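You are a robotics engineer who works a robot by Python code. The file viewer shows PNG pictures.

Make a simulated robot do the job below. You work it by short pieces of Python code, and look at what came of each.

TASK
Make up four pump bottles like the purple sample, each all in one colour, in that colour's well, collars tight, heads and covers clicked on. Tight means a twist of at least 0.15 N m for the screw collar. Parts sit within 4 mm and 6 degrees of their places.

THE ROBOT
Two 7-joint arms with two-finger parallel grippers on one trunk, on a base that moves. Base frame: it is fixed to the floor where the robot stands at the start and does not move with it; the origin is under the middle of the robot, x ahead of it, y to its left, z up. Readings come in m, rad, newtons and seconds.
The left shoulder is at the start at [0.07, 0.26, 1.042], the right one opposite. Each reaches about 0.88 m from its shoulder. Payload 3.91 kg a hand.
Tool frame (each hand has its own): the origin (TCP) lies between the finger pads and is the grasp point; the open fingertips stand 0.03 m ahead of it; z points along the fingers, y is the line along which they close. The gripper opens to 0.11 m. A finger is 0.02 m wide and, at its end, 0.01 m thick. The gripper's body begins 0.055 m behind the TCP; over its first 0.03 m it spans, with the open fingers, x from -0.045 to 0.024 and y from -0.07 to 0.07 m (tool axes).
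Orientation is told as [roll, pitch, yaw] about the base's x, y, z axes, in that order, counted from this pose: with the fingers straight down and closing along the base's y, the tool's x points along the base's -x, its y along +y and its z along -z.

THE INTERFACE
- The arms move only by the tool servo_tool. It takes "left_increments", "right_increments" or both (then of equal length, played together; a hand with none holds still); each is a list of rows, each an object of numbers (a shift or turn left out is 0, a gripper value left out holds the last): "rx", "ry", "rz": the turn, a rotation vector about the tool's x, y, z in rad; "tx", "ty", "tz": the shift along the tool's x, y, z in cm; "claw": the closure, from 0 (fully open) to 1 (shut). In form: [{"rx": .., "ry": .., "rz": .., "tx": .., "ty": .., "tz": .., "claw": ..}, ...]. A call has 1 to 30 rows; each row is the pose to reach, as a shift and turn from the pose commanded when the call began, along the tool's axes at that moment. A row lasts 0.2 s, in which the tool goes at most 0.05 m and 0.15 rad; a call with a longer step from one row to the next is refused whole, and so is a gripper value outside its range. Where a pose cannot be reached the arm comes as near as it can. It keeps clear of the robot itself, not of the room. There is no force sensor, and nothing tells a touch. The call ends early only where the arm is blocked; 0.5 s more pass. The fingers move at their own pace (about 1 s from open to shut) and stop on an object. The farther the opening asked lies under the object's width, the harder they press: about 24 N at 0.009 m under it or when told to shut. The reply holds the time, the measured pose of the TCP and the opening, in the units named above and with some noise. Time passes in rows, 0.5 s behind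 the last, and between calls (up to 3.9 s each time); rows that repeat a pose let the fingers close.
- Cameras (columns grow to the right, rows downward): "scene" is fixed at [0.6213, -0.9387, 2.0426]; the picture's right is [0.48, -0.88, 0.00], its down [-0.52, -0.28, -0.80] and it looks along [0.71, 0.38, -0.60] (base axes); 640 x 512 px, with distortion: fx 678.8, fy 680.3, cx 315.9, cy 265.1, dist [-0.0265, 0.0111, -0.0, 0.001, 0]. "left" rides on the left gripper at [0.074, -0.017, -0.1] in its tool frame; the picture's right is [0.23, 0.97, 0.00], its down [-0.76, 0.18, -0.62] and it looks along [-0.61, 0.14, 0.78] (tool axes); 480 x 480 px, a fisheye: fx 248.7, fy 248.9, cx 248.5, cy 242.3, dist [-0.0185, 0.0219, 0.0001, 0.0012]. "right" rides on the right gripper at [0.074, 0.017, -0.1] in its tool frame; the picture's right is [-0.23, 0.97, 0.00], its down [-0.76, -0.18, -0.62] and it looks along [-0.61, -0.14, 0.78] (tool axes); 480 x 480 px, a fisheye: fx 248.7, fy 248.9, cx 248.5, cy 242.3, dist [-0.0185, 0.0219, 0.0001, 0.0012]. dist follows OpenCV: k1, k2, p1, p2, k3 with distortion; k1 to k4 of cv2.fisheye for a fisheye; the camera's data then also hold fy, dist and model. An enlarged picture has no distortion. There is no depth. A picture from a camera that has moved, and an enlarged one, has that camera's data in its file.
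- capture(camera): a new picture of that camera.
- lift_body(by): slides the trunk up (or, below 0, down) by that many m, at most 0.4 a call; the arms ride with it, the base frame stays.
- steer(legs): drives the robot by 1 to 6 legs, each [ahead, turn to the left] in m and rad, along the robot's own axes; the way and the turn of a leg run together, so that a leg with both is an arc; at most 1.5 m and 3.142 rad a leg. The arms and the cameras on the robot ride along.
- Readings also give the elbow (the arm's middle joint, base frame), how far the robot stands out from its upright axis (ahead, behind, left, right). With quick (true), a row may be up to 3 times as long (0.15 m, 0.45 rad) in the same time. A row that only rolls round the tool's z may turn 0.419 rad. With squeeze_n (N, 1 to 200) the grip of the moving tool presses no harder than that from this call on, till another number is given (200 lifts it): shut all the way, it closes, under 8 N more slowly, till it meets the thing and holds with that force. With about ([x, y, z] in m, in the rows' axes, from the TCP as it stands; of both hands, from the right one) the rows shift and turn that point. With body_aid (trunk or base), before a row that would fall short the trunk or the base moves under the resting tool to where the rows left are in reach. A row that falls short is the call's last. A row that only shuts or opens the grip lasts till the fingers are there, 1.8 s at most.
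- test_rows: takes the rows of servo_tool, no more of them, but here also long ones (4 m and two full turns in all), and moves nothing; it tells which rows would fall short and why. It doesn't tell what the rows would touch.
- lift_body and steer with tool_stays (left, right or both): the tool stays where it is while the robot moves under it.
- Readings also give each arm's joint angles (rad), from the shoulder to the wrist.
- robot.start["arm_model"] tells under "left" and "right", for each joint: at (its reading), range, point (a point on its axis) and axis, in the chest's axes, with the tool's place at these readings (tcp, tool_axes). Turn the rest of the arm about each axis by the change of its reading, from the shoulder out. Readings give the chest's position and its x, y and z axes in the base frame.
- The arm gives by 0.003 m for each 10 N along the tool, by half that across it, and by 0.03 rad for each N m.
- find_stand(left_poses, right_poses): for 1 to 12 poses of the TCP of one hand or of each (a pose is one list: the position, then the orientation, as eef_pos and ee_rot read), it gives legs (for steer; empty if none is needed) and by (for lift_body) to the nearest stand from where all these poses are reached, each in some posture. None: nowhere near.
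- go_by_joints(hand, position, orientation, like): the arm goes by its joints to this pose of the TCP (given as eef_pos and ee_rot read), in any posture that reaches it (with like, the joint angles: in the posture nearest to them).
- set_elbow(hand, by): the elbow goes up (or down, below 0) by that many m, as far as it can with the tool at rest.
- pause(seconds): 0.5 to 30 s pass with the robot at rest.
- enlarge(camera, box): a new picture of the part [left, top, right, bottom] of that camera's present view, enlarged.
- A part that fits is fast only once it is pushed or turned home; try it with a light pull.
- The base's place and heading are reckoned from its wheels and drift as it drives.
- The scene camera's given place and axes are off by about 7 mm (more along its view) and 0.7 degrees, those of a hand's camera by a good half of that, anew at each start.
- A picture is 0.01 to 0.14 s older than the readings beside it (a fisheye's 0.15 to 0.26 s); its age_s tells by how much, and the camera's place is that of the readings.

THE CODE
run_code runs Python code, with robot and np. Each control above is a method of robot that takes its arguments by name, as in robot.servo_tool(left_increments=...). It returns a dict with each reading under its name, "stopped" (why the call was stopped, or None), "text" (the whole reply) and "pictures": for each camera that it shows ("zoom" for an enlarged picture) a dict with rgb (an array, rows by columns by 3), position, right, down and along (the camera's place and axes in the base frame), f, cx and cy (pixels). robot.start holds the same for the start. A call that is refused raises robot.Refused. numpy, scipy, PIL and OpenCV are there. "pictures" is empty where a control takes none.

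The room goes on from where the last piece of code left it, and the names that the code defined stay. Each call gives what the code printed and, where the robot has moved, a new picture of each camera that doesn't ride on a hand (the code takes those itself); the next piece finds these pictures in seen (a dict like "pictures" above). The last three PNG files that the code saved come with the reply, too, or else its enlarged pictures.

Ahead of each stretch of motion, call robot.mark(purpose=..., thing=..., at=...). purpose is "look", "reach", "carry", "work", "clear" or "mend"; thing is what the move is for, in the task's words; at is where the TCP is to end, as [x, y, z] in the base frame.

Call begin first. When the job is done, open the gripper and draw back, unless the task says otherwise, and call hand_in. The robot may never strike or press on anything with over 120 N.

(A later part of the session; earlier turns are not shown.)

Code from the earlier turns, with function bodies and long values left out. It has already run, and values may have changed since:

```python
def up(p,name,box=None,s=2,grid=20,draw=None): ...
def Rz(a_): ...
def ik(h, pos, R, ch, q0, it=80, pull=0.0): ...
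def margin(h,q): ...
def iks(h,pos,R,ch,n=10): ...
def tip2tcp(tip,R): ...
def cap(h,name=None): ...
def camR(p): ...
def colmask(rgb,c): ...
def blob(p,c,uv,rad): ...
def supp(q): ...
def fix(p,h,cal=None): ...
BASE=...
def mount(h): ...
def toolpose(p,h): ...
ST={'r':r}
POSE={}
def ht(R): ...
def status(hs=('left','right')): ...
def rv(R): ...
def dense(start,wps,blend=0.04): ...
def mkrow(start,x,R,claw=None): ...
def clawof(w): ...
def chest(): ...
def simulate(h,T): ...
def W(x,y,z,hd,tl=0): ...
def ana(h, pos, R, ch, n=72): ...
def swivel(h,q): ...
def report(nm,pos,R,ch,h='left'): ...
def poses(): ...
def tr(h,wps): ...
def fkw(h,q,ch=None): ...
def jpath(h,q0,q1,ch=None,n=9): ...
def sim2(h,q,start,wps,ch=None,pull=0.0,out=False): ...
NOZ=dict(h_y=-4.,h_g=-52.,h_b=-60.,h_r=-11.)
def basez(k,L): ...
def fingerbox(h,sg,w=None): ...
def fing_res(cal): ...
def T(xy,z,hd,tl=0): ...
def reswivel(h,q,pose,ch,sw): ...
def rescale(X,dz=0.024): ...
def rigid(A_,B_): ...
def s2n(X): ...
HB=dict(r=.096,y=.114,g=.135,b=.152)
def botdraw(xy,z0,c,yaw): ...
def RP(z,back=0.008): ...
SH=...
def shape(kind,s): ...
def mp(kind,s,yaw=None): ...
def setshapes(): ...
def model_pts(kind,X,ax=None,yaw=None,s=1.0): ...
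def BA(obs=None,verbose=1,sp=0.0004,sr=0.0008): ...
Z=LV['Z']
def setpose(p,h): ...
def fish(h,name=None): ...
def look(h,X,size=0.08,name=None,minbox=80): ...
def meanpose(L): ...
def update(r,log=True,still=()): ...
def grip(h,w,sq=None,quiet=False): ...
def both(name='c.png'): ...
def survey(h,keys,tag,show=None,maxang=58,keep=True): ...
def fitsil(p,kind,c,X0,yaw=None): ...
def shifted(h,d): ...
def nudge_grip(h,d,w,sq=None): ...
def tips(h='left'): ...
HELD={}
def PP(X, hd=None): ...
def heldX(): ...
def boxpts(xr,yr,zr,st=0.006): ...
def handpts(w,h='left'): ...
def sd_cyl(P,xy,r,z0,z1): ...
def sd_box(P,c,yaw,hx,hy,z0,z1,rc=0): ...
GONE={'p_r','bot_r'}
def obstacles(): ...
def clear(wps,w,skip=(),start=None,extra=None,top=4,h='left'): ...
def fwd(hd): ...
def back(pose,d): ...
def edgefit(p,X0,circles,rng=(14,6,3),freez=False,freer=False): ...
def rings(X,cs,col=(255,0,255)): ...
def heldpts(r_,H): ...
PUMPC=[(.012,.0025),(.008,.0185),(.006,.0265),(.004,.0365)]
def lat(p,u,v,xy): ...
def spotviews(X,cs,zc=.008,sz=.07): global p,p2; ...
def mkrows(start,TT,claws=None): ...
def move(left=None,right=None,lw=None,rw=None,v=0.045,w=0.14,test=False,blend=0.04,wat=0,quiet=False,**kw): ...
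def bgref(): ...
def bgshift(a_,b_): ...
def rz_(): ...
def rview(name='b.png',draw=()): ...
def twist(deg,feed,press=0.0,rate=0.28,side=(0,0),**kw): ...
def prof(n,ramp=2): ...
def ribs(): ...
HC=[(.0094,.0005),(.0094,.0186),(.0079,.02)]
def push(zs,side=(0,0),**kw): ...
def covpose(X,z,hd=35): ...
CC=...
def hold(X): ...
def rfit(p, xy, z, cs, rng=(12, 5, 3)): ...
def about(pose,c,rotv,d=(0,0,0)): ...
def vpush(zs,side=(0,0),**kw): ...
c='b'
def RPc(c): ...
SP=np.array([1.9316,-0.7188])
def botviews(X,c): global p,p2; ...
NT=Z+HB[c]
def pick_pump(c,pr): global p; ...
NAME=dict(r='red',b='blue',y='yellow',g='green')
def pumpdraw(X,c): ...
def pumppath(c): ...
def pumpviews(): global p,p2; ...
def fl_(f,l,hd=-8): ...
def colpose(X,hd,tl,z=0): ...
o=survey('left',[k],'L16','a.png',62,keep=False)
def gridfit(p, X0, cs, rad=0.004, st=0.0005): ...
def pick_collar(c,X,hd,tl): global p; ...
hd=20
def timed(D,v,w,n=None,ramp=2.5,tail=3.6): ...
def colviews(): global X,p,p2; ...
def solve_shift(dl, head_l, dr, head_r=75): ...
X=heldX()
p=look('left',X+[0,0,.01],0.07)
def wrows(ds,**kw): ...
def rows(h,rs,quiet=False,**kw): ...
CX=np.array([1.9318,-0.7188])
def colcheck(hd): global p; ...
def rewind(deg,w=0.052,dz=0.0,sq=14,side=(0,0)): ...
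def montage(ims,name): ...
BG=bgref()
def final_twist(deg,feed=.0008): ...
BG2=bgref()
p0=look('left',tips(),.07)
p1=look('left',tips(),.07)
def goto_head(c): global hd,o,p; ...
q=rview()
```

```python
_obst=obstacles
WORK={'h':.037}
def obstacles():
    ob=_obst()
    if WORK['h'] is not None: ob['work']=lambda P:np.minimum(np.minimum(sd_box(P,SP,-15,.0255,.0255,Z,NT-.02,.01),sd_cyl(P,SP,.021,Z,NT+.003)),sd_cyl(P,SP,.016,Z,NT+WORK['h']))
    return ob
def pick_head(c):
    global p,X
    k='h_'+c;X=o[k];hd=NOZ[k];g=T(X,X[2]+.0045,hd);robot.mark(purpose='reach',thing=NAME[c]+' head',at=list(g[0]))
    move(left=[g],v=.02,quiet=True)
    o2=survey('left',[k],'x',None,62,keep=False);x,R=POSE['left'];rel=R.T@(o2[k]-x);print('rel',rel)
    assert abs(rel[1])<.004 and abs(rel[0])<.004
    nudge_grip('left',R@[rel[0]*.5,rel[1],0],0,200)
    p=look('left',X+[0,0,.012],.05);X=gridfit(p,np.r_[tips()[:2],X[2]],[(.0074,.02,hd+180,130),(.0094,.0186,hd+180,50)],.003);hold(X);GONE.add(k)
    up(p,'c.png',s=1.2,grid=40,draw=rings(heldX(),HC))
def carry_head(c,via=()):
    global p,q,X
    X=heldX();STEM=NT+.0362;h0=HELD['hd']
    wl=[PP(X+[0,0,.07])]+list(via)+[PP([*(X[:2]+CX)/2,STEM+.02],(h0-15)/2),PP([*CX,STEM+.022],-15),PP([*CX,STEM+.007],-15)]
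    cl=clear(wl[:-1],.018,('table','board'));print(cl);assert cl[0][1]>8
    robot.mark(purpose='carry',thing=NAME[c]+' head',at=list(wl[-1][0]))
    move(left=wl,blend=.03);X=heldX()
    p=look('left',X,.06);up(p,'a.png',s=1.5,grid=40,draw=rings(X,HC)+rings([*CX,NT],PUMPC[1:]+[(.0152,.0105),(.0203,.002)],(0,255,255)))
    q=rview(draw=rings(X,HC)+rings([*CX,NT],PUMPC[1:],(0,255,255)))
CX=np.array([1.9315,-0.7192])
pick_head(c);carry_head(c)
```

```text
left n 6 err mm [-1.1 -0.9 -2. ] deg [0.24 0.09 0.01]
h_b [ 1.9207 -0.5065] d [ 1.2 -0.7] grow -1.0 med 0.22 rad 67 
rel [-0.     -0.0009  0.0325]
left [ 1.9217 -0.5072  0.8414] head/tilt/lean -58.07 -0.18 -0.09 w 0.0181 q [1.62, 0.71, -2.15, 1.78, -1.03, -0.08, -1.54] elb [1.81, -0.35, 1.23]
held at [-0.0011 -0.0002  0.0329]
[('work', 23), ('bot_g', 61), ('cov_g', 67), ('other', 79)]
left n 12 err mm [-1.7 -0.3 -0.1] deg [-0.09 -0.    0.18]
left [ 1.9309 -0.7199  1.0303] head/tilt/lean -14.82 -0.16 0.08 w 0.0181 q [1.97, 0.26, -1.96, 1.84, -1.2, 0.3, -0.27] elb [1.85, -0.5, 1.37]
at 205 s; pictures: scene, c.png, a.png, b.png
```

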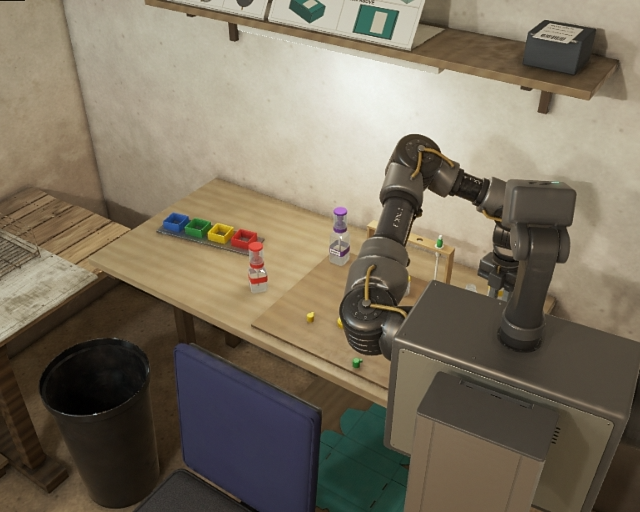

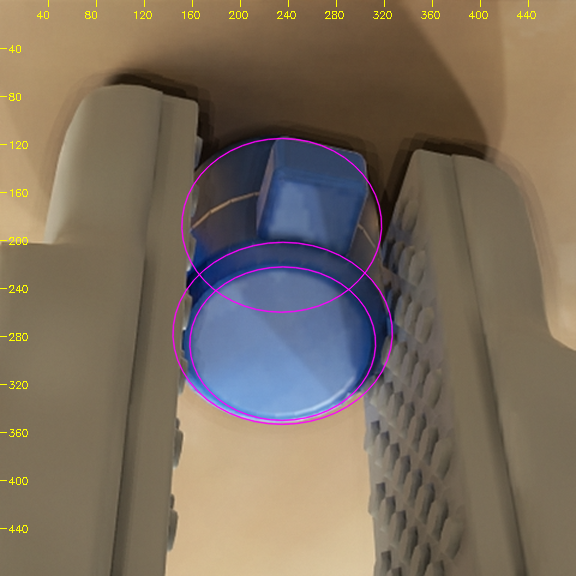

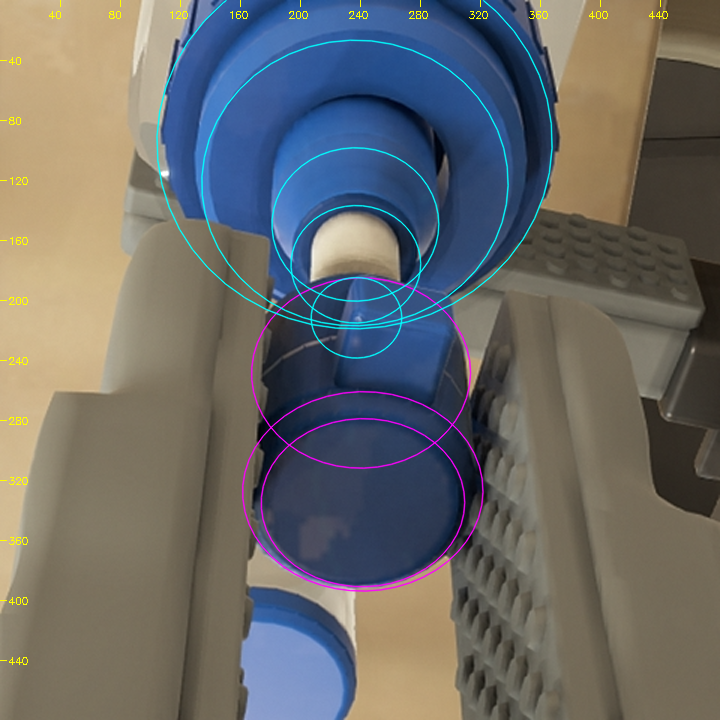

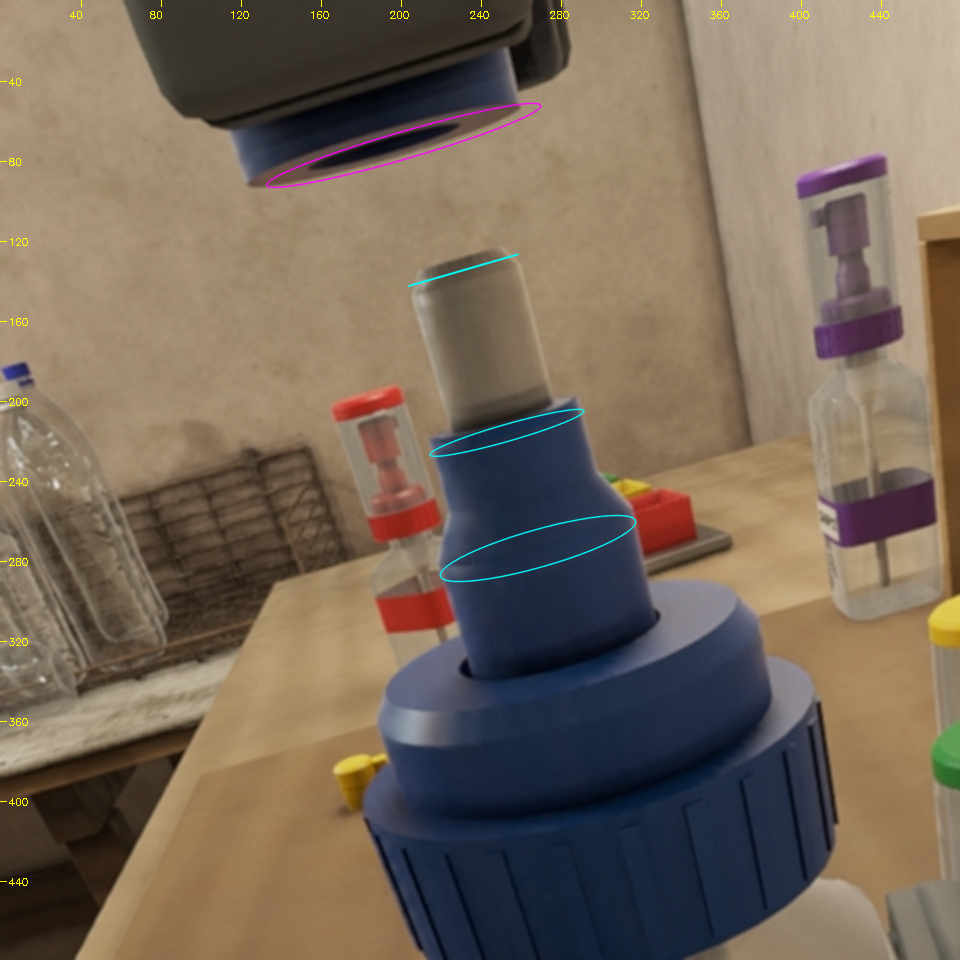

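```python
def head_on(c,hpx,spx=(232,129),bpx=(250,209),dl=0.0):
    global q
    a1=lat(q,*hpx,CX);a2=lat(q,*spx,CX);a3=lat(q,*bpx,CX);dx=((a2[0]+a3[0])/2-a1[0])*1e-3;gap=a1[1]-a3[1]
    dy=(POSE['left'][1].T@np.r_[CX-heldX()[:2],0])[1]+dl;print(a1,a2,a3,'shift',dx,dy,'gap',gap)
    assert abs(dx)<.006 and abs(dy)<.005
    robot.mark(purpose='work',thing=NAME[c]+' head',at=list(POSE['left'][0]-[0,0,gap]))
    z0=POSE['left'][0][2];BG=bgref()
    zs=[.0005,.0015,gap-.013,gap-.009,gap-.005,gap-.001,gap+.002,gap+.0045,gap+.0055,gap+.0056]
    rows('left',[dict(tx=float(dx*100*min(1,(i+1)/2)),ty=float(dy*100*min(1,(i+1)/2)),tz=float(z*100)) for i,z in enumerate(zs)],quiet=True)
    print('went down',z0-POSE['left'][0][2],'of',gap);q=rz_();z1=POSE['left'][0][2];a_=q['rgb']
    if abs(z0-z1-gap)>.004: up(q,'b.png',s=2,grid=40);raise RuntimeError('head not down')
    rows('left',[dict(tz=float(z*100)) for z in(-.003,-.0062,-.0078,-.008)],quiet=True);print('went up',POSE['left'][0][2]-z1,bgshift(BG,bgref()))
    q=rz_();montage([a_,q['rgb']],'b.png')
head_on(c,(192,73))
```

```text
(-2.9, 0.9981) (0.3, 0.9913) (-0.1, 0.9816) shift 0.003 -0.0007336488320676392 gap 0.01649999999999996
went down 0.017049901308078486 of 0.01649999999999996
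went up 0.00236917966483996 yaw mrad -1.0 pitch -0.1 match 1.00
at 209 s; pictures: scene, b.png
```

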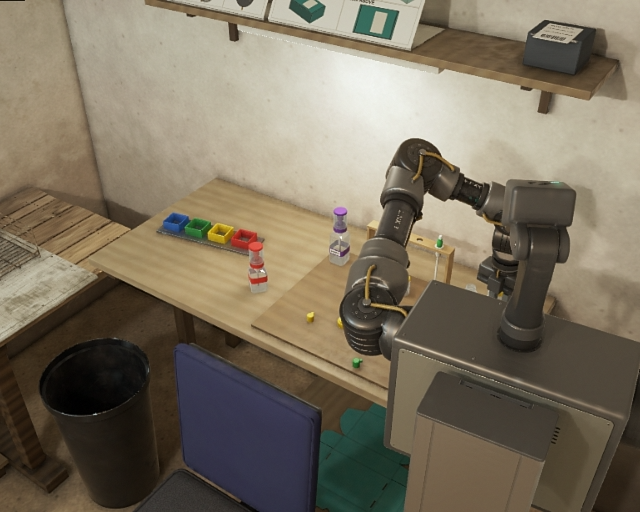

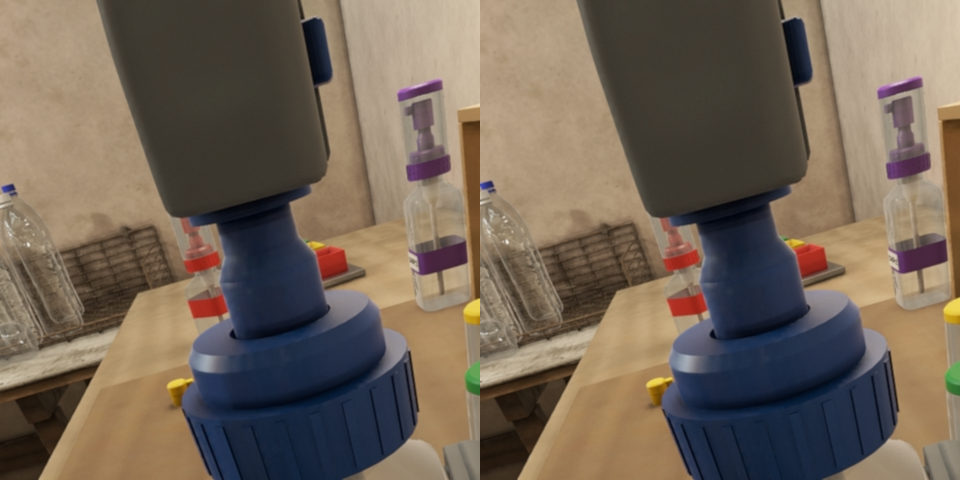

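```python
WORK['h']=.047;k='cov_b';X=BASE[k];q0=np.array(ST['r']['left_joint angles'])
for hd in (-100,-80,-60,-40,-20,20,60):
    wl=[T(CX,NT+.075,-15),T(X[:2]+[.04,.03],NT+.03,hd,15),covpose(X,.12,hd),covpose(X,.02,hd)]
    q1,e1=sim2('left',q0,POSE['left'],wl)
    print(hd,q1.round(2),round(e1,4),clear(wl,.058,(k,'table'),top=3))
```

```text
-100 [ 1.47  0.6  -2.07  2.26 -0.81 -0.34 -1.84] 0.0 [('work', 12), ('other', 47), ('board', 103)]
-80 [ 1.59  0.51 -2.31  2.33 -0.59 -0.53 -1.48] 0.0001 [('work', 12), ('other', 46), ('board', 102)]
-60 [ 1.69  0.31 -2.55  2.39 -0.39 -0.74 -1.06] 0.0224 [('work', 12), ('other', 50), ('board', 101)]
-40 [ 1.69  0.16 -2.55  2.42 -0.56 -0.89 -0.44] 0.0267 [('work', 12), ('other', 50), ('board', 95)]
-20 [ 1.69 -0.07 -2.55  2.44 -0.85 -0.92  0.35] 0.0303 [('work', 12), ('other', 50), ('board', 92)]
20 [ 1.73 -0.33 -2.54  2.37 -1.03 -0.64  1.35] 0.0661 [('work', 12), ('other', 50), ('board', 97)]
60 [ 1.57 -0.12 -2.21  2.22 -1.4  -0.3   1.84] 0.0 [('work', 12), ('other', 30), ('board', 109)]
at 209 s; pictures: none, as the robot has not moved
```

```python
import inspect, types
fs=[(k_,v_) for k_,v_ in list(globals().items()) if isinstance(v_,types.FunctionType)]
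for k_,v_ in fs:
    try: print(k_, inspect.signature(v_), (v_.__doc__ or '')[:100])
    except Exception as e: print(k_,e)
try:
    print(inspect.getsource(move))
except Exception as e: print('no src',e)
status()
```

```text
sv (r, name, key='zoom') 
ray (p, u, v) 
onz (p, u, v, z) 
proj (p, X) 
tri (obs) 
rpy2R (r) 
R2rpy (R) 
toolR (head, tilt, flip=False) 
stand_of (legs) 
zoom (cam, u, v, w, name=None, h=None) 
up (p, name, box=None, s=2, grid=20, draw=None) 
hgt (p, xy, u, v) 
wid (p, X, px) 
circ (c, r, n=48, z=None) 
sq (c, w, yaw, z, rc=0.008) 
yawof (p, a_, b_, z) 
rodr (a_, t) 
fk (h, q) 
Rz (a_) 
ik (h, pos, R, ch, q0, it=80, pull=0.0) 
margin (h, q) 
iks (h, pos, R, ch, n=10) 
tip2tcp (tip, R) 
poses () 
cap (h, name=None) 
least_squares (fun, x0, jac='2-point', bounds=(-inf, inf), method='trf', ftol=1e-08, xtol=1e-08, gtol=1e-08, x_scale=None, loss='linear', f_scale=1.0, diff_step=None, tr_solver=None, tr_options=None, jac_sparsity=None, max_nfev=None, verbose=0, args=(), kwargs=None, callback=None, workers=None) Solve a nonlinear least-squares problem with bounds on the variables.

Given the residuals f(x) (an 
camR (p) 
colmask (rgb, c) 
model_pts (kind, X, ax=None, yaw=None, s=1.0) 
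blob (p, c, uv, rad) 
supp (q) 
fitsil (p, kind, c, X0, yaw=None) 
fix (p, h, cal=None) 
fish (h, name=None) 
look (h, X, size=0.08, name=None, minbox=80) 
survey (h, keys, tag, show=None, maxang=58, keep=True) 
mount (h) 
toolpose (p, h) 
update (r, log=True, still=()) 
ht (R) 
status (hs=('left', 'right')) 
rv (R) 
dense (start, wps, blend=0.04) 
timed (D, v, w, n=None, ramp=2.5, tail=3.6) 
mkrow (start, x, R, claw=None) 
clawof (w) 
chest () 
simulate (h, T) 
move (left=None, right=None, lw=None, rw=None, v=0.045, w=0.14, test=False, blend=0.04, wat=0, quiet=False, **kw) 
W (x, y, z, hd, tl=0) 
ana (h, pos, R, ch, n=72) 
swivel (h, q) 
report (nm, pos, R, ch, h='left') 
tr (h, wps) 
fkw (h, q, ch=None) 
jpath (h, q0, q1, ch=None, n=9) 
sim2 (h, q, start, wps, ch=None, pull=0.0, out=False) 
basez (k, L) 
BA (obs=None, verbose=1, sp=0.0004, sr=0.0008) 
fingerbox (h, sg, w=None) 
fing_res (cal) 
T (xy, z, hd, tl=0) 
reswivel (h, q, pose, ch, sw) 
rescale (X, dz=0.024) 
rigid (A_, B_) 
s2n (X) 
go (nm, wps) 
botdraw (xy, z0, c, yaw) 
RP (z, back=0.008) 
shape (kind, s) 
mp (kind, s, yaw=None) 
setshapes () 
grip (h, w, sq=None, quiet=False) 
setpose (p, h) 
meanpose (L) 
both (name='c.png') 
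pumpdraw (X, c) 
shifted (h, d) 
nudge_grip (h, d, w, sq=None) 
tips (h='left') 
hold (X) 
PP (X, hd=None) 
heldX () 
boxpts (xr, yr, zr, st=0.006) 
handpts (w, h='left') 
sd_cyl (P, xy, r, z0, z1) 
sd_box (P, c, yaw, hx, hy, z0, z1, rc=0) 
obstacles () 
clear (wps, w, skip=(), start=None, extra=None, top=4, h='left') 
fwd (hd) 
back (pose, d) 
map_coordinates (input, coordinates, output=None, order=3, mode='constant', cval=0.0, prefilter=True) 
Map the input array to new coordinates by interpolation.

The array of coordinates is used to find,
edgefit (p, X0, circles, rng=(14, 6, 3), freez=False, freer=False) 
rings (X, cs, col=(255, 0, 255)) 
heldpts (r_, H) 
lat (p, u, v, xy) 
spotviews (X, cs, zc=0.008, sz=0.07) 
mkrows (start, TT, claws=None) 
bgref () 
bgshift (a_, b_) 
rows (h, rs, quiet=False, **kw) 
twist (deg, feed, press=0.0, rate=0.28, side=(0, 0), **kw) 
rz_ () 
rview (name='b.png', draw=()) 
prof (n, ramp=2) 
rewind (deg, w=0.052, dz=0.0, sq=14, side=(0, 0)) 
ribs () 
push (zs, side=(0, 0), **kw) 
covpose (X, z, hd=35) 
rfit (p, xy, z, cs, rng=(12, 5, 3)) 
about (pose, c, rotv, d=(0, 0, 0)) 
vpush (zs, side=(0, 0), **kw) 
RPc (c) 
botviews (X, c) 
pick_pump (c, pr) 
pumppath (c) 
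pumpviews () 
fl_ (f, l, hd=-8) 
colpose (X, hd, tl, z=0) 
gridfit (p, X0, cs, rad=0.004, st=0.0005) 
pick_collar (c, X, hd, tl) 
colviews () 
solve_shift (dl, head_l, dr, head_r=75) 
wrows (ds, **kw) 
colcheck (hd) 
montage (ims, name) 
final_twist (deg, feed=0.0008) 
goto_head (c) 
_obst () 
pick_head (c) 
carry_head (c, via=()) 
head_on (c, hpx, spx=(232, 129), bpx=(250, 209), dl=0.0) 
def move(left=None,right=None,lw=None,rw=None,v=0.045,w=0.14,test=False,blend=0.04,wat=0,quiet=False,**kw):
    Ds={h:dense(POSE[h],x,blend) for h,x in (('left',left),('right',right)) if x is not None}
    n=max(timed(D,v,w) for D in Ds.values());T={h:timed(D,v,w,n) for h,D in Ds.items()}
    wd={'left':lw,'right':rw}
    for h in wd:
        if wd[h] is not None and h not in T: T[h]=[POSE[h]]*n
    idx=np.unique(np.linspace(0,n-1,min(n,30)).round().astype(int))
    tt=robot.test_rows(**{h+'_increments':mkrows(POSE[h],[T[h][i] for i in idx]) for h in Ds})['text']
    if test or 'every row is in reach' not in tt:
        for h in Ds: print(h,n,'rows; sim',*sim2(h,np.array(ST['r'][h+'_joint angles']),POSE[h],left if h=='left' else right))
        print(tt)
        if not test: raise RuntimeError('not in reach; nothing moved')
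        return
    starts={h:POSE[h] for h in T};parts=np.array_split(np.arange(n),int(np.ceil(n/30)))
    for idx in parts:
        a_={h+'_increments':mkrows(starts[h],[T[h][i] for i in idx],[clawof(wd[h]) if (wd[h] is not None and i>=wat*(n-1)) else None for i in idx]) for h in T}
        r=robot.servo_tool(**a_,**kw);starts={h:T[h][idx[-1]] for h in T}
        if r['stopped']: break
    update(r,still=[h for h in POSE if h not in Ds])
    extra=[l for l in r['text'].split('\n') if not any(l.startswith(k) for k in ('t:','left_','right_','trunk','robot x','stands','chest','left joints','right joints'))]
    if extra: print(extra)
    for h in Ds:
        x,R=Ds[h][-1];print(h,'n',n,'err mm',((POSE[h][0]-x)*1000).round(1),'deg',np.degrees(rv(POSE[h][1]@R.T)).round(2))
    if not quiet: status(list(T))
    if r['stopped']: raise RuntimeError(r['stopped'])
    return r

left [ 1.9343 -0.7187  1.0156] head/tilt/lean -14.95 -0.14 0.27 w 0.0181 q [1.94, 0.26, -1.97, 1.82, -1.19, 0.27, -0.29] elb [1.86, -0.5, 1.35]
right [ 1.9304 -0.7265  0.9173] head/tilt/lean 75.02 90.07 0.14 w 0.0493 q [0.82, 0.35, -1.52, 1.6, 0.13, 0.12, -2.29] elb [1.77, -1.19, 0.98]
at 209 s; pictures: none, as the robot has not moved
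```

```python
c='b';k='cov_b';X=BASE[k];NT=Z+HB[c];HDc=-85
wl=[T(CX,NT+.075,-15),T([1.84,-.70],NT+.06,-60,12),covpose(X,.12,HDc),covpose(X,.078,HDc)]
print(clear(wl,.062,(k,'work')),clear(wl[1:],.062,(k,),start=wl[0]),clear([covpose(X,.02,HDc)],.062,(k,),start=wl[-1]))
move(left=wl+[covpose(X,.02,HDc)],test=True)
```

```text
[('other', 49), ('table', 75), ('bot_g', 121), ('board', 142)] [('work', 26), ('other', 57), ('table', 75), ('board', 142)] [('table', 17), ('other', 48), ('work', 70), ('board', 102)]
left 16 rows; sim [ 1.474   0.5878 -2.1069  2.3159 -0.7782 -0.4805 -1.5728] 5.57898321668648e-05
every row is in reach
at 209 s; pictures: scene
```

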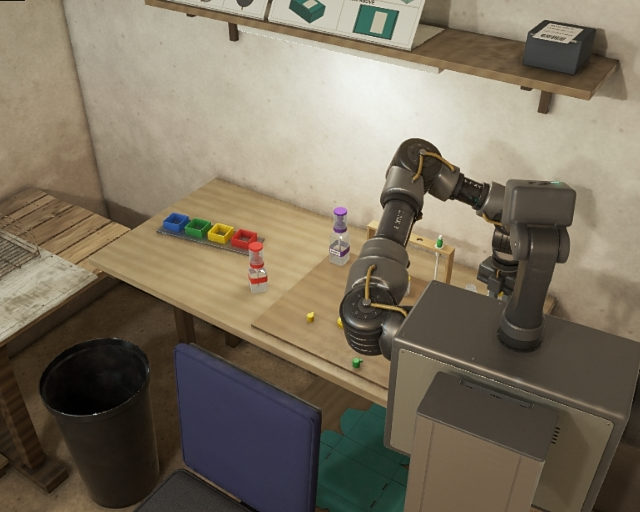

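```python
robot.mark(purpose='clear',thing='blue head',at=list(POSE['left'][0]));grip('left',0.04,quiet=True)
robot.mark(purpose='reach',thing='blue cover',at=list(wl[-1][0]))
move(left=wl,lw=.062,wat=.4)
o=survey('left',[k],'x',None,62,keep=False)
p=look('left',X+[0,0,.04],.09);X1=gridfit(p,o.get(k,X),CC,.004);print(X1,X1-X);up(p,'a.png',s=1.5,grid=40,draw=rings(X1,CC+[(.0199,0)]))
q=rview();fish('right');both()
```

```text
left n 15 err mm [0.6 0.1 1. ] deg [ 0.31  0.06 -0.  ]
left [ 1.772  -0.6896  0.9059] head/tilt/lean -85.0 19.68 0.03 w 0.0621 q [1.58, 0.59, -1.99, 2.43, -0.93, -0.39, -1.38] elb [1.83, -0.39, 1.22]
cov_b [ 1.7739 -0.6978] d [ 2.1 -2.9] grow 0.1 med 0.28 rad 122 
[ 1.774  -0.6979  0.7987] [ 0.0022 -0.0031  0.    ]
at 213 s; pictures: scene, a.png, b.png, c.png
```

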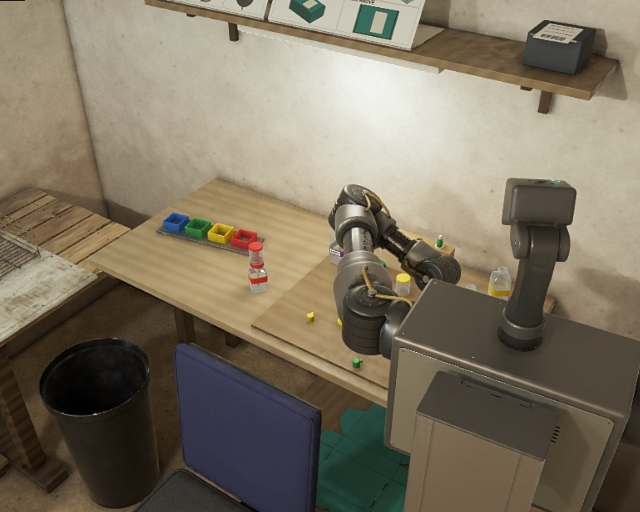

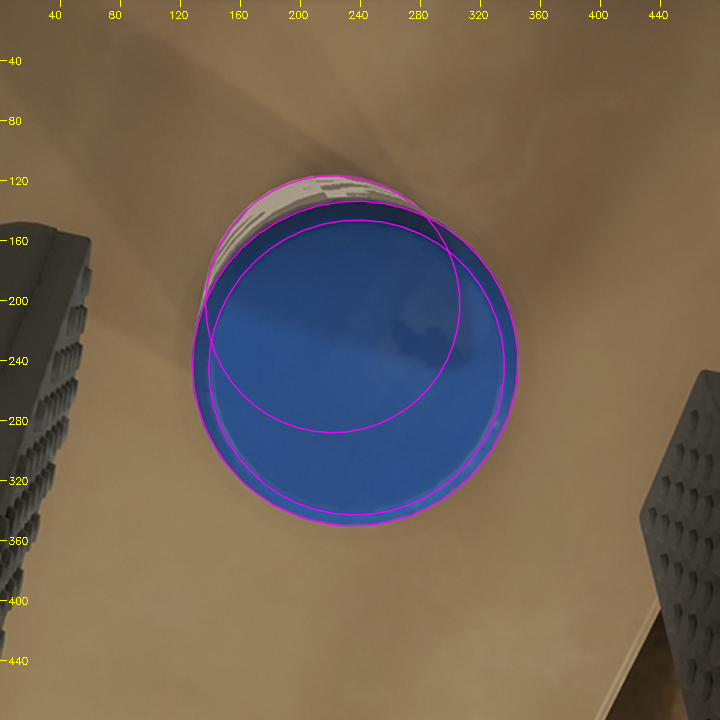

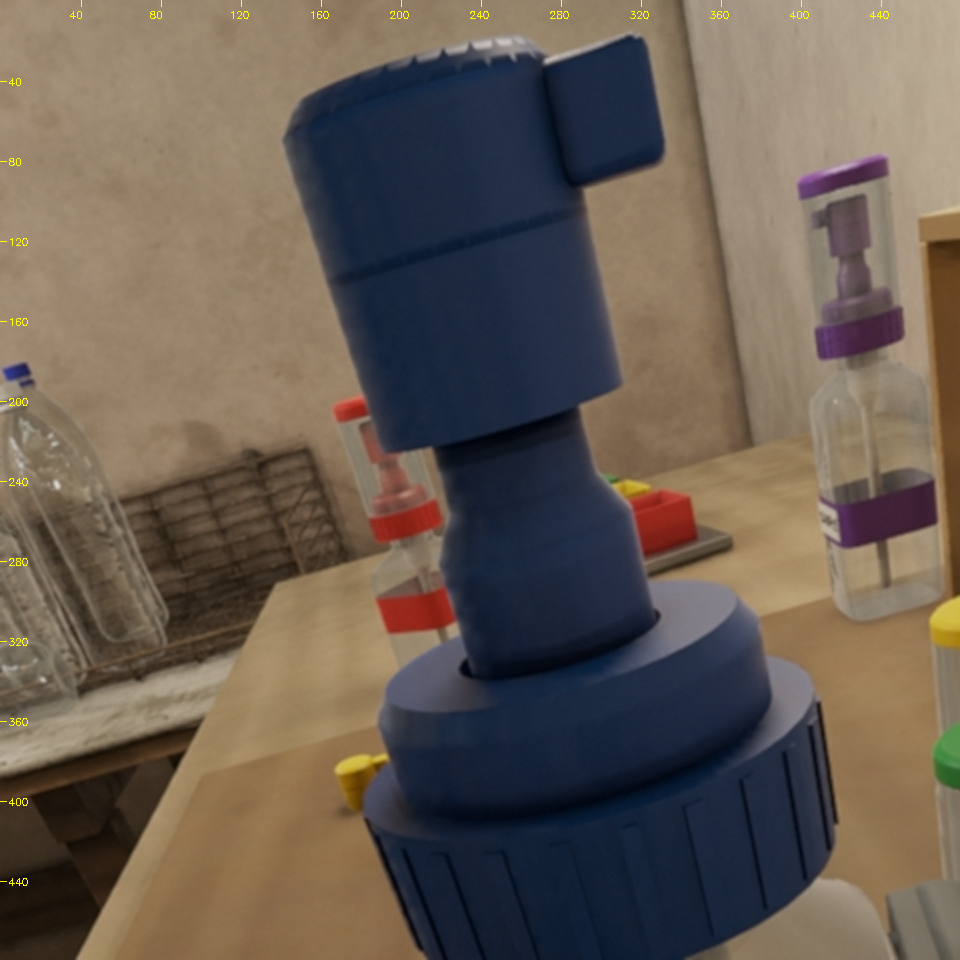

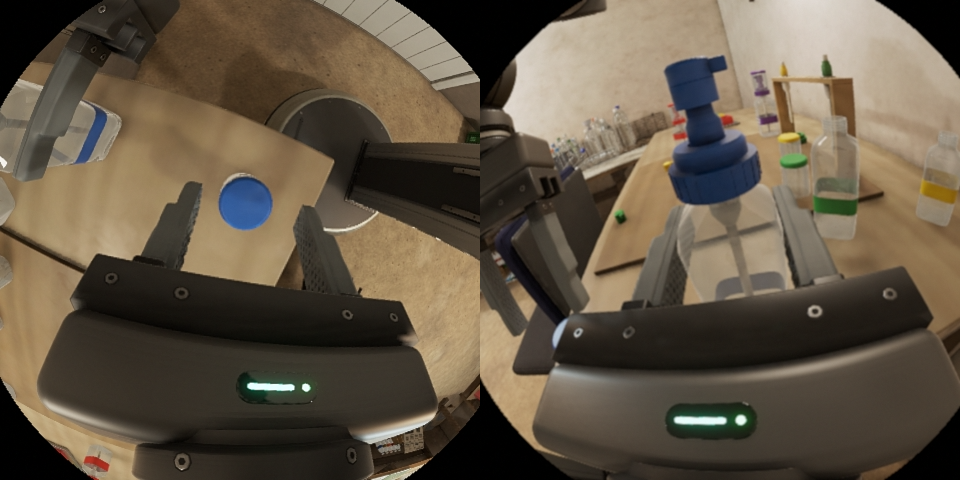

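```python
def pick_cover(c,X,hd):
    global p
    k='cov_'+c;g=covpose(X,.02,hd);robot.mark(purpose='reach',thing=NAME[c]+' cover',at=list(g[0]))
    move(left=[g],v=.025,quiet=True)
    p=look('left',X+[0,0,.05],.07);X1=gridfit(p,X,CC,.004);x,R=POSE['left'];rel=R.T@(X1-x);print('rel',rel,X1-X);up(p,'a.png',s=1.2,grid=40,draw=rings(X1,CC))
    assert abs(rel[1])<.005 and np.linalg.norm(X1-X)<.005
    nudge_grip('left',R@[0,rel[1],0],0,200)
    x,R=POSE['left'];X1=x+R@[rel[0],0,rel[2]];X1[2]=X[2];p=look('left',X+[0,0,.05],.07);X1=gridfit(p,X1,CC,.003);hold(X1);GONE.add(k)
    up(p,'b.png',s=1.2,grid=40,draw=rings(X1,CC+[(.0199,0)]))
pick_cover(c,X1,HDc)
```

```text
left n 7 err mm [ 0.   0.1 -0.6] deg [-0.19 -0.09 -0.04]
rel [-0.0127  0.0021  0.046 ] [-0.0021  0.0012  0.    ]
left [ 1.7717 -0.6924  0.8451] head/tilt/lean -85.0 20.19 -0.08 w 0.0388 q [1.4, 0.6, -2.0, 2.31, -0.87, -0.49, -1.57] elb [1.82, -0.38, 1.16]
held at [-0.0125 -0.0002  0.0449]
at 216 s; pictures: scene, a.png, b.png
```

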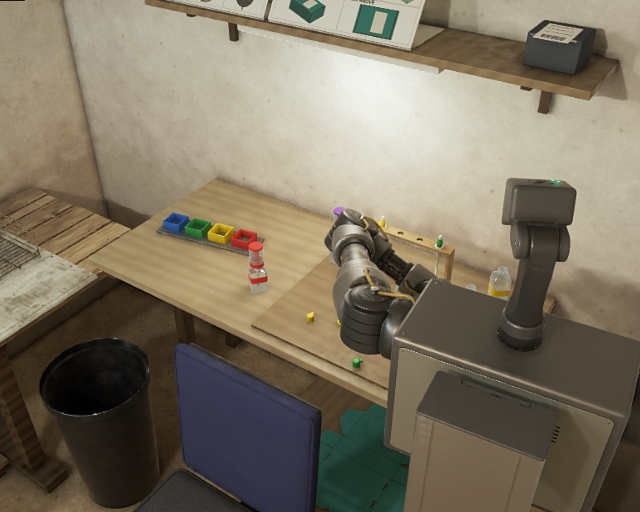

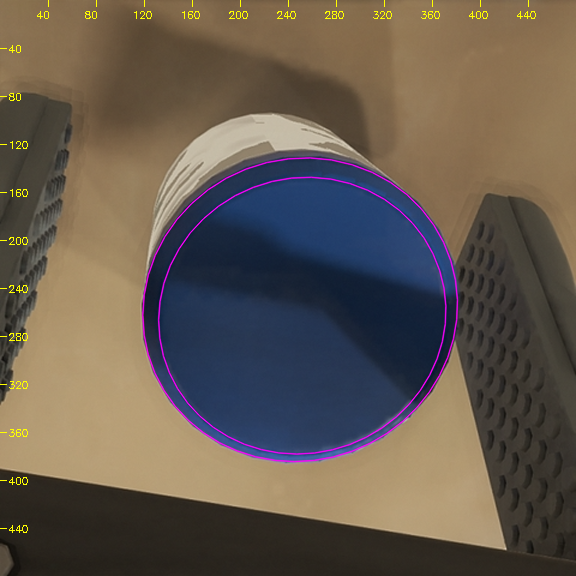

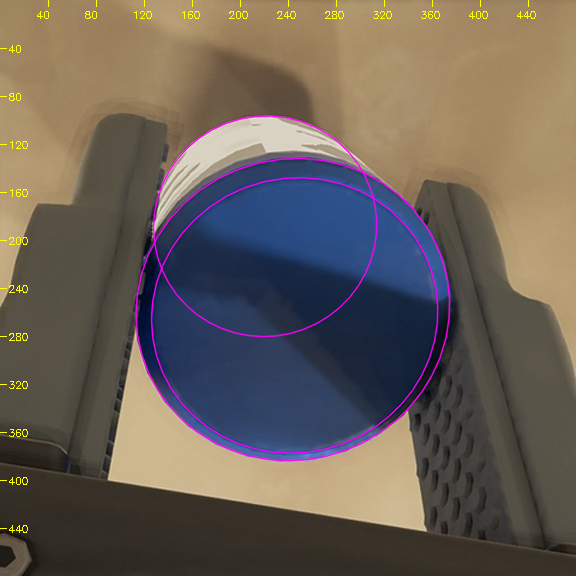

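```python
def carry_cover(c,via):
    global p,q,X
    wl=list(via)+[PP([*CX,NT+.075],-15),PP([*CX,NT+.052],-15)]
    cl=clear(wl[:-1],.04,('table','board'),extra=heldpts(.02,.056));print(cl);assert cl[0][1]>8
    robot.mark(purpose='carry',thing=NAME[c]+' cover',at=list(wl[-1][0]))
    move(left=wl,blend=.03);covviews()
def covviews():
    global p,q,X
    X=heldX();print('cover base',X,'above NT',X[2]-NT)
    p=look('left',X+[0,0,.02],.09);up(p,'a.png',s=1.5,grid=40,draw=rings(X,CC+[(.0199,0)])+rings([*CX,NT],[(.0203,.002)],(0,255,255)))
    q=look('right',[*CX,NT+.04],.085);up(q,'b.png',s=2,grid=40,draw=rings(X,[(.0199,0)])+rings([*CX,NT],[(.0203,.002),(.0094,.0455)],(0,255,255)))
X=heldX()
carry_cover(c,[PP(X+[0,0,.08]),PP([1.83,-.70,NT+.06],-50)])
```

```text
[('work', 23), ('other', 47), ('bot_g', 165), ('h_g', 194)]
left n 15 err mm [-1.4  0.4 -0.6] deg [ 0.04  0.1  -0.22]
left [ 1.9264 -0.7181  1.052 ] head/tilt/lean -15.22 20.08 -0.01 w 0.0388 q [2.21, 0.24, -2.21, 2.15, -0.86, -0.06, -0.02] elb [1.81, -0.5, 1.44]
cover base [ 1.93   -0.7188  1.0056] above NT 0.05135928221517616
at 219 s; pictures: scene, a.png, b.png
```

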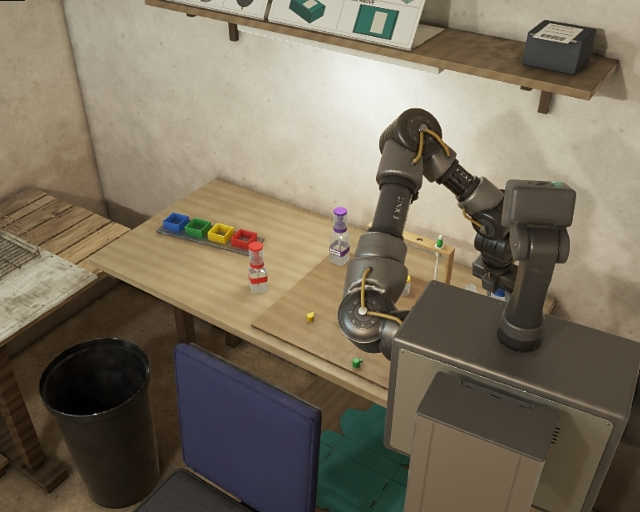

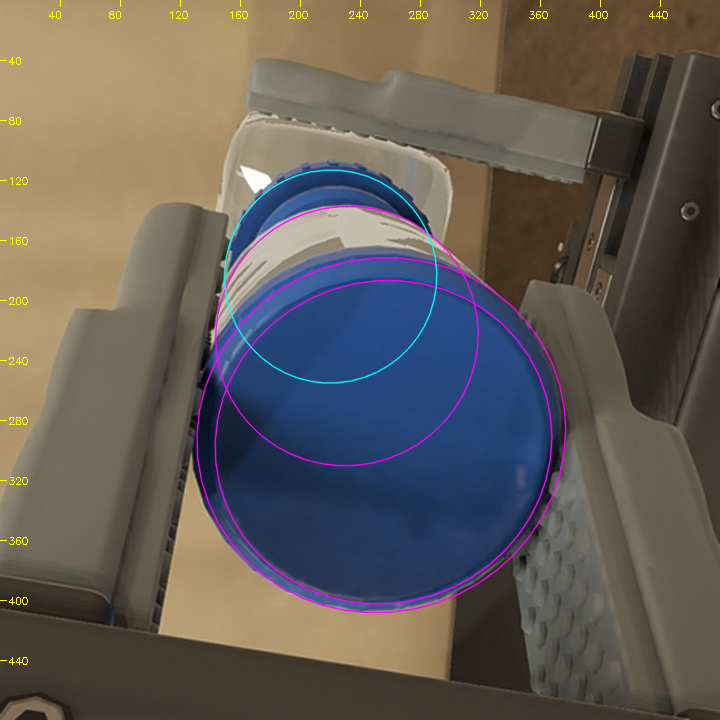

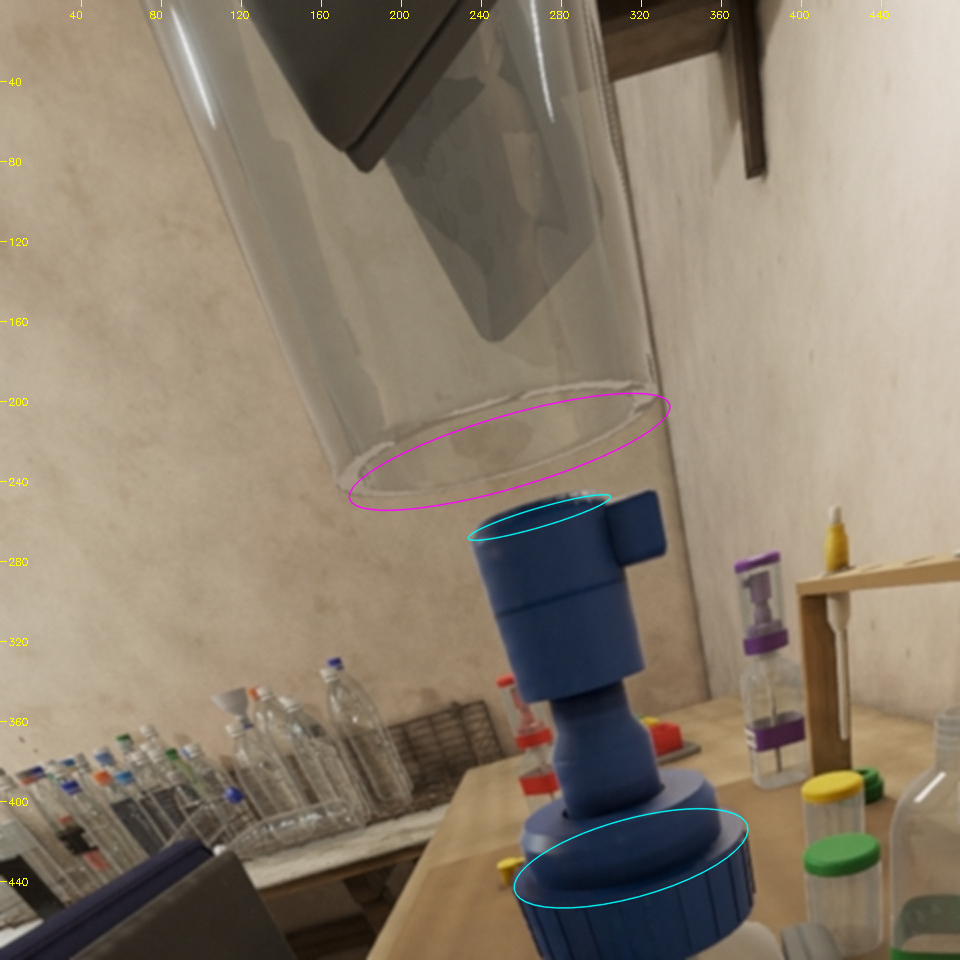

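```python
for nm,pts in dict(rim=[(168.5,240),(331,195)],covtop=[(74,0),(298,0)],head=[(235,268),(329,247),(333,272)],headb=[(261,348),(322,333)],col=[(258,443),(376,412)]).items(): print(nm,[lat(q,*u,CX) for u in pts])
f=fish('left');pl=look('left',[*CX,NT+.01],.07);cs=[(.0203,.002,-15,70),(.0152,.0105,-15,60)]
Xc=gridfit(pl,np.r_[CX,NT],cs,.004);Xv=gridfit(p,X,CC,.003);print(Xc,Xv,'collar-cover in hd -15: fwd, left',(Xc-Xv)[:2]@fwd(-15),(Xc-Xv)[:2]@fwd(75))
up(pl,'a.png',s=2,grid=40,draw=rings(Xc,cs,(0,255,255))+rings(Xv,CC+[(.0199,0)]))
```

```text
rim [(-21.8, 1.0072), (17.9, 1.0069)]
covtop [(-21.2, 1.0377), (17.5, 1.0319)]
head [(-9.0, 0.9998), (15.4, 0.9985), (15.3, 0.9936)]
headb [(-9.0, 0.9819), (9.2, 0.9813)]
col [(-19.7, 0.9569), (21.2, 0.9565)]
[ 1.9321 -0.7199  0.9542] [ 1.9304 -0.7183  1.0056] collar-cover in hd -15: fwd, left 0.0020404873154105307 -0.0011097411599932452
at 219 s; pictures: a.png
```

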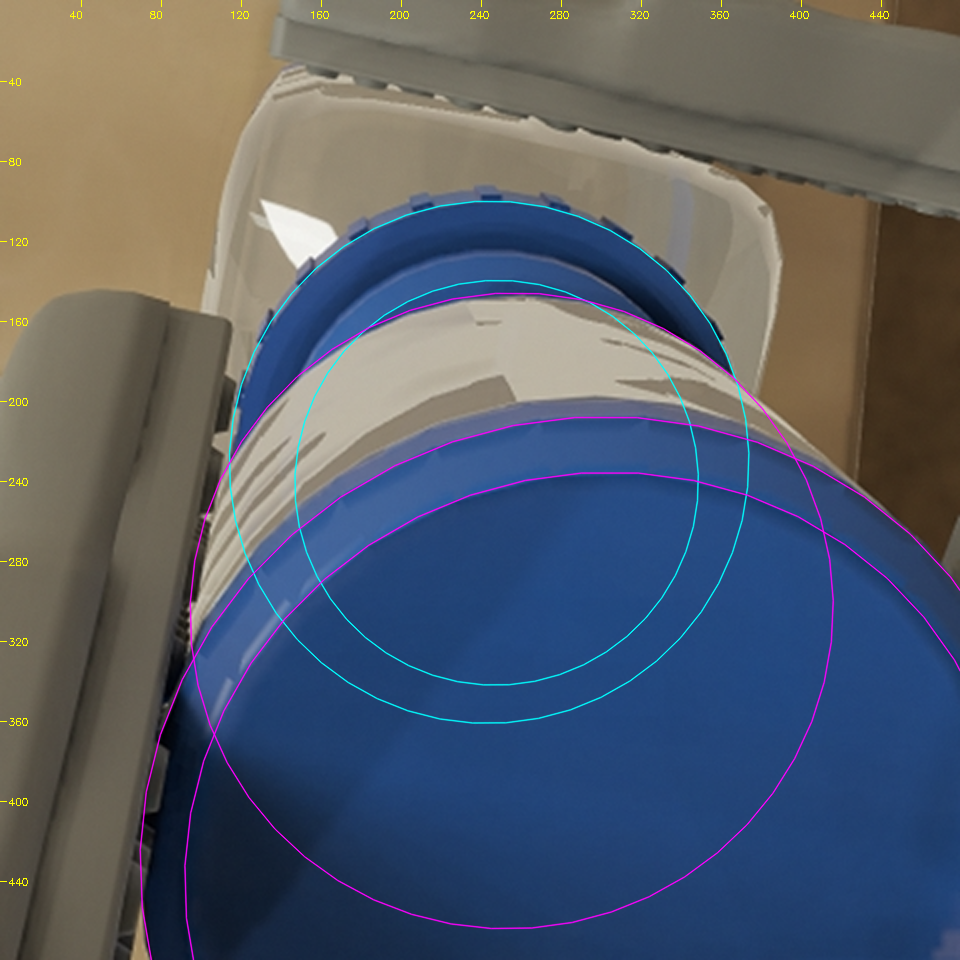

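```python
def cover_down(df,dl,dz):
    d=fl_(df,dl,-15);robot.mark(purpose='carry',thing=NAME[c]+' cover',at=list(POSE['left'][0]+d-[0,0,dz]))
    wrows([d*.7-[0,0,.0005],d-[0,0,.002],d-[0,0,.005],d-[0,0,.012],d-[0,0,.021],d-[0,0,dz-.009],d-[0,0,dz-.003],d-[0,0,dz]])
    covviews2()
def covviews2():
    global p,q,X
    X=heldX();print('cover base',X,'above NT',X[2]-NT)
    p=look('left',X+[0,0,.02],.09);up(p,'a.png',s=1.5,grid=40,draw=rings(X,CC+[(.0199,0)])+rings([*CX,NT],[(.0203,.002)],(0,255,255)))
    q=look('right',[*CX,NT+.024],.07);up(q,'b.png',s=2,grid=40)
cover_down(2.8,-1.0,.039)
```

```text
left [ 1.9294 -0.7217  1.0144] head/tilt/lean -15.22 20.07 -0.04 w 0.0388 q [2.1, 0.23, -2.19, 2.13, -0.89, -0.15, -0.04] elb [1.83, -0.51, 1.4]
right [ 1.9293 -0.727   0.9143] head/tilt/lean 75.06 90.16 0.23 w 0.0493 q [0.82, 0.35, -1.52, 1.61, 0.13, 0.12, -2.29] elb [1.77, -1.2, 0.98]
cover base [ 1.933  -0.7224  0.968 ] above NT 0.01380679082670444
at 221 s; pictures: scene, a.png, b.png
```

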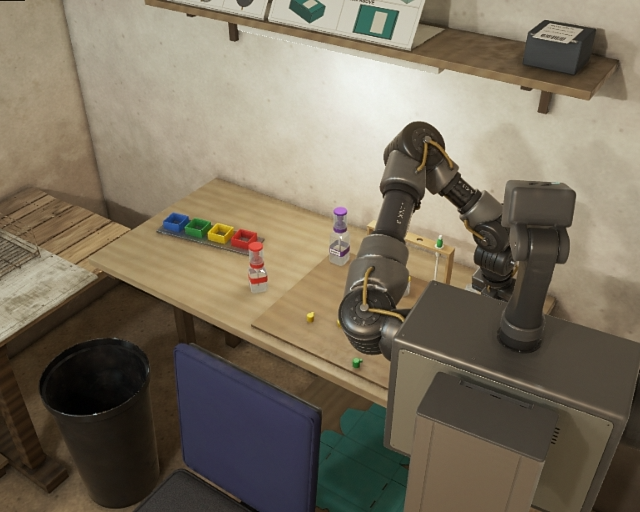

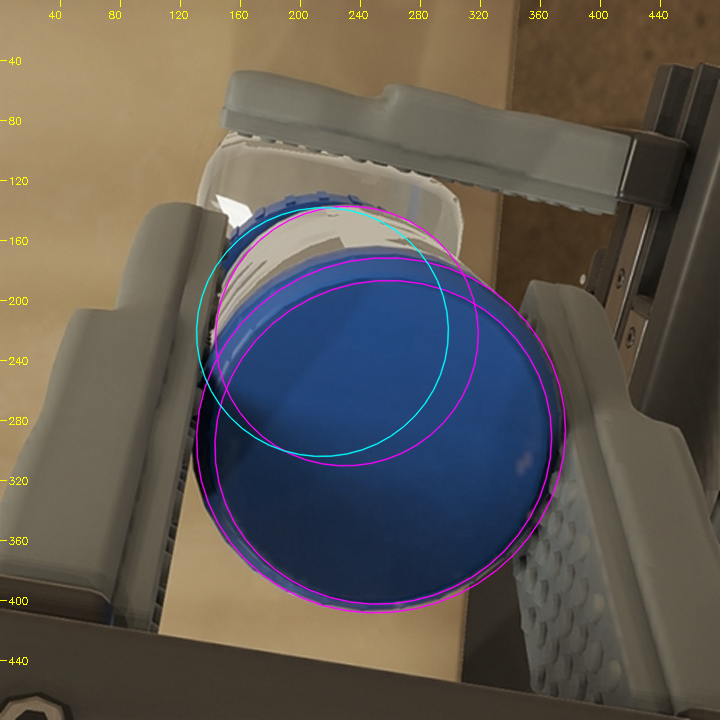

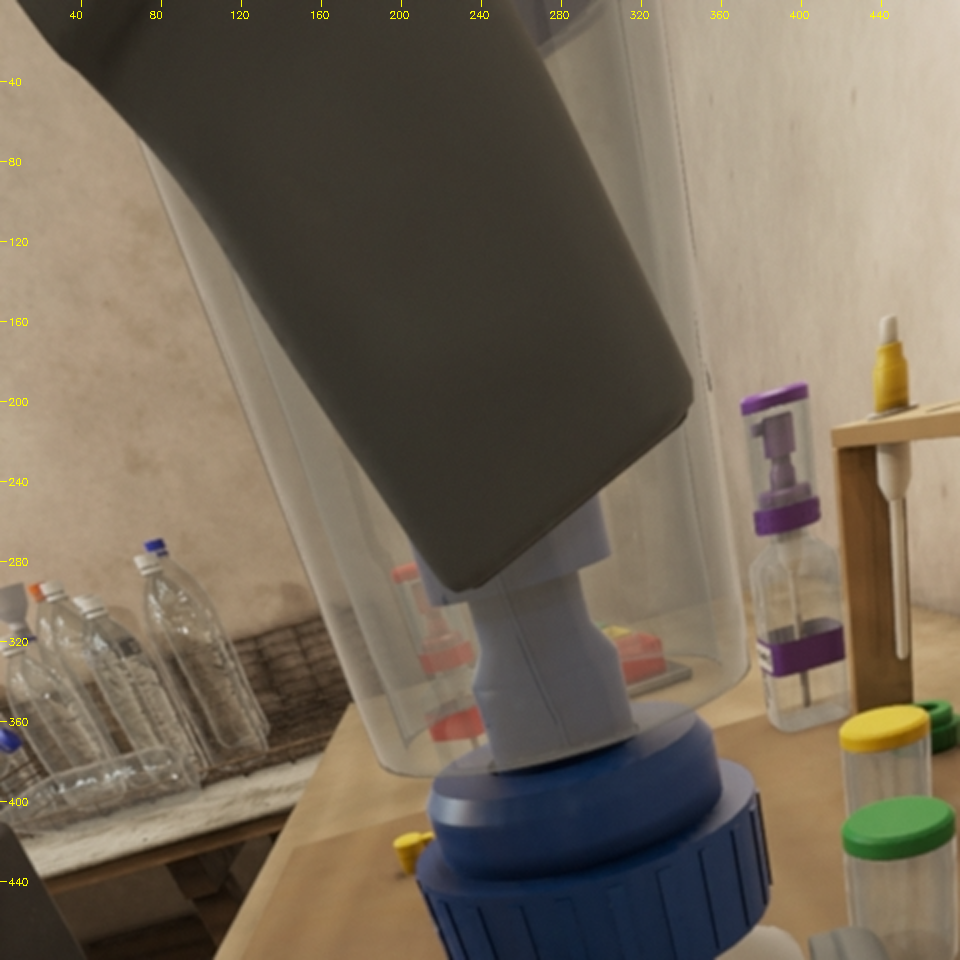

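```python
for nm,pts in dict(rim=[(188,379),(375,329)],covtop=[(72,76),(332,0)],col=[(208.5,437),(379,393)]).items(): print(nm,[lat(q,*u,CX) for u in pts])
def covlat():
    f=fish('left');pl=look('left',[*CX,NT+.005],.06);cs=[(.0207,.002,-15,55)]
    Xc=gridfit(pl,np.r_[CX,NT],cs,.004);X=heldX();print(Xc,X,'collar-cover in hd -15: fwd, left',(Xc-X)[:2]@fwd(-15),(Xc-X)[:2]@fwd(75))
    up(pl,'a.png',s=2,grid=40,draw=rings(Xc,cs,(0,255,255))+rings(X,CC+[(.0199,0)]))
covlat()
```

```text
rim [(-19.5, 0.9696), (21.3, 0.9692)]
covtop [(-19.1, 1.0139), (21.8, 1.0134)]
col [(-20.0, 0.957), (20.3, 0.9563)]
[ 1.9311 -0.722   0.9542] [ 1.933  -0.7224  0.968 ] collar-cover in hd -15: fwd, left -0.002042694808821435 -8.4074657758537e-05
at 221 s; pictures: a.png
```

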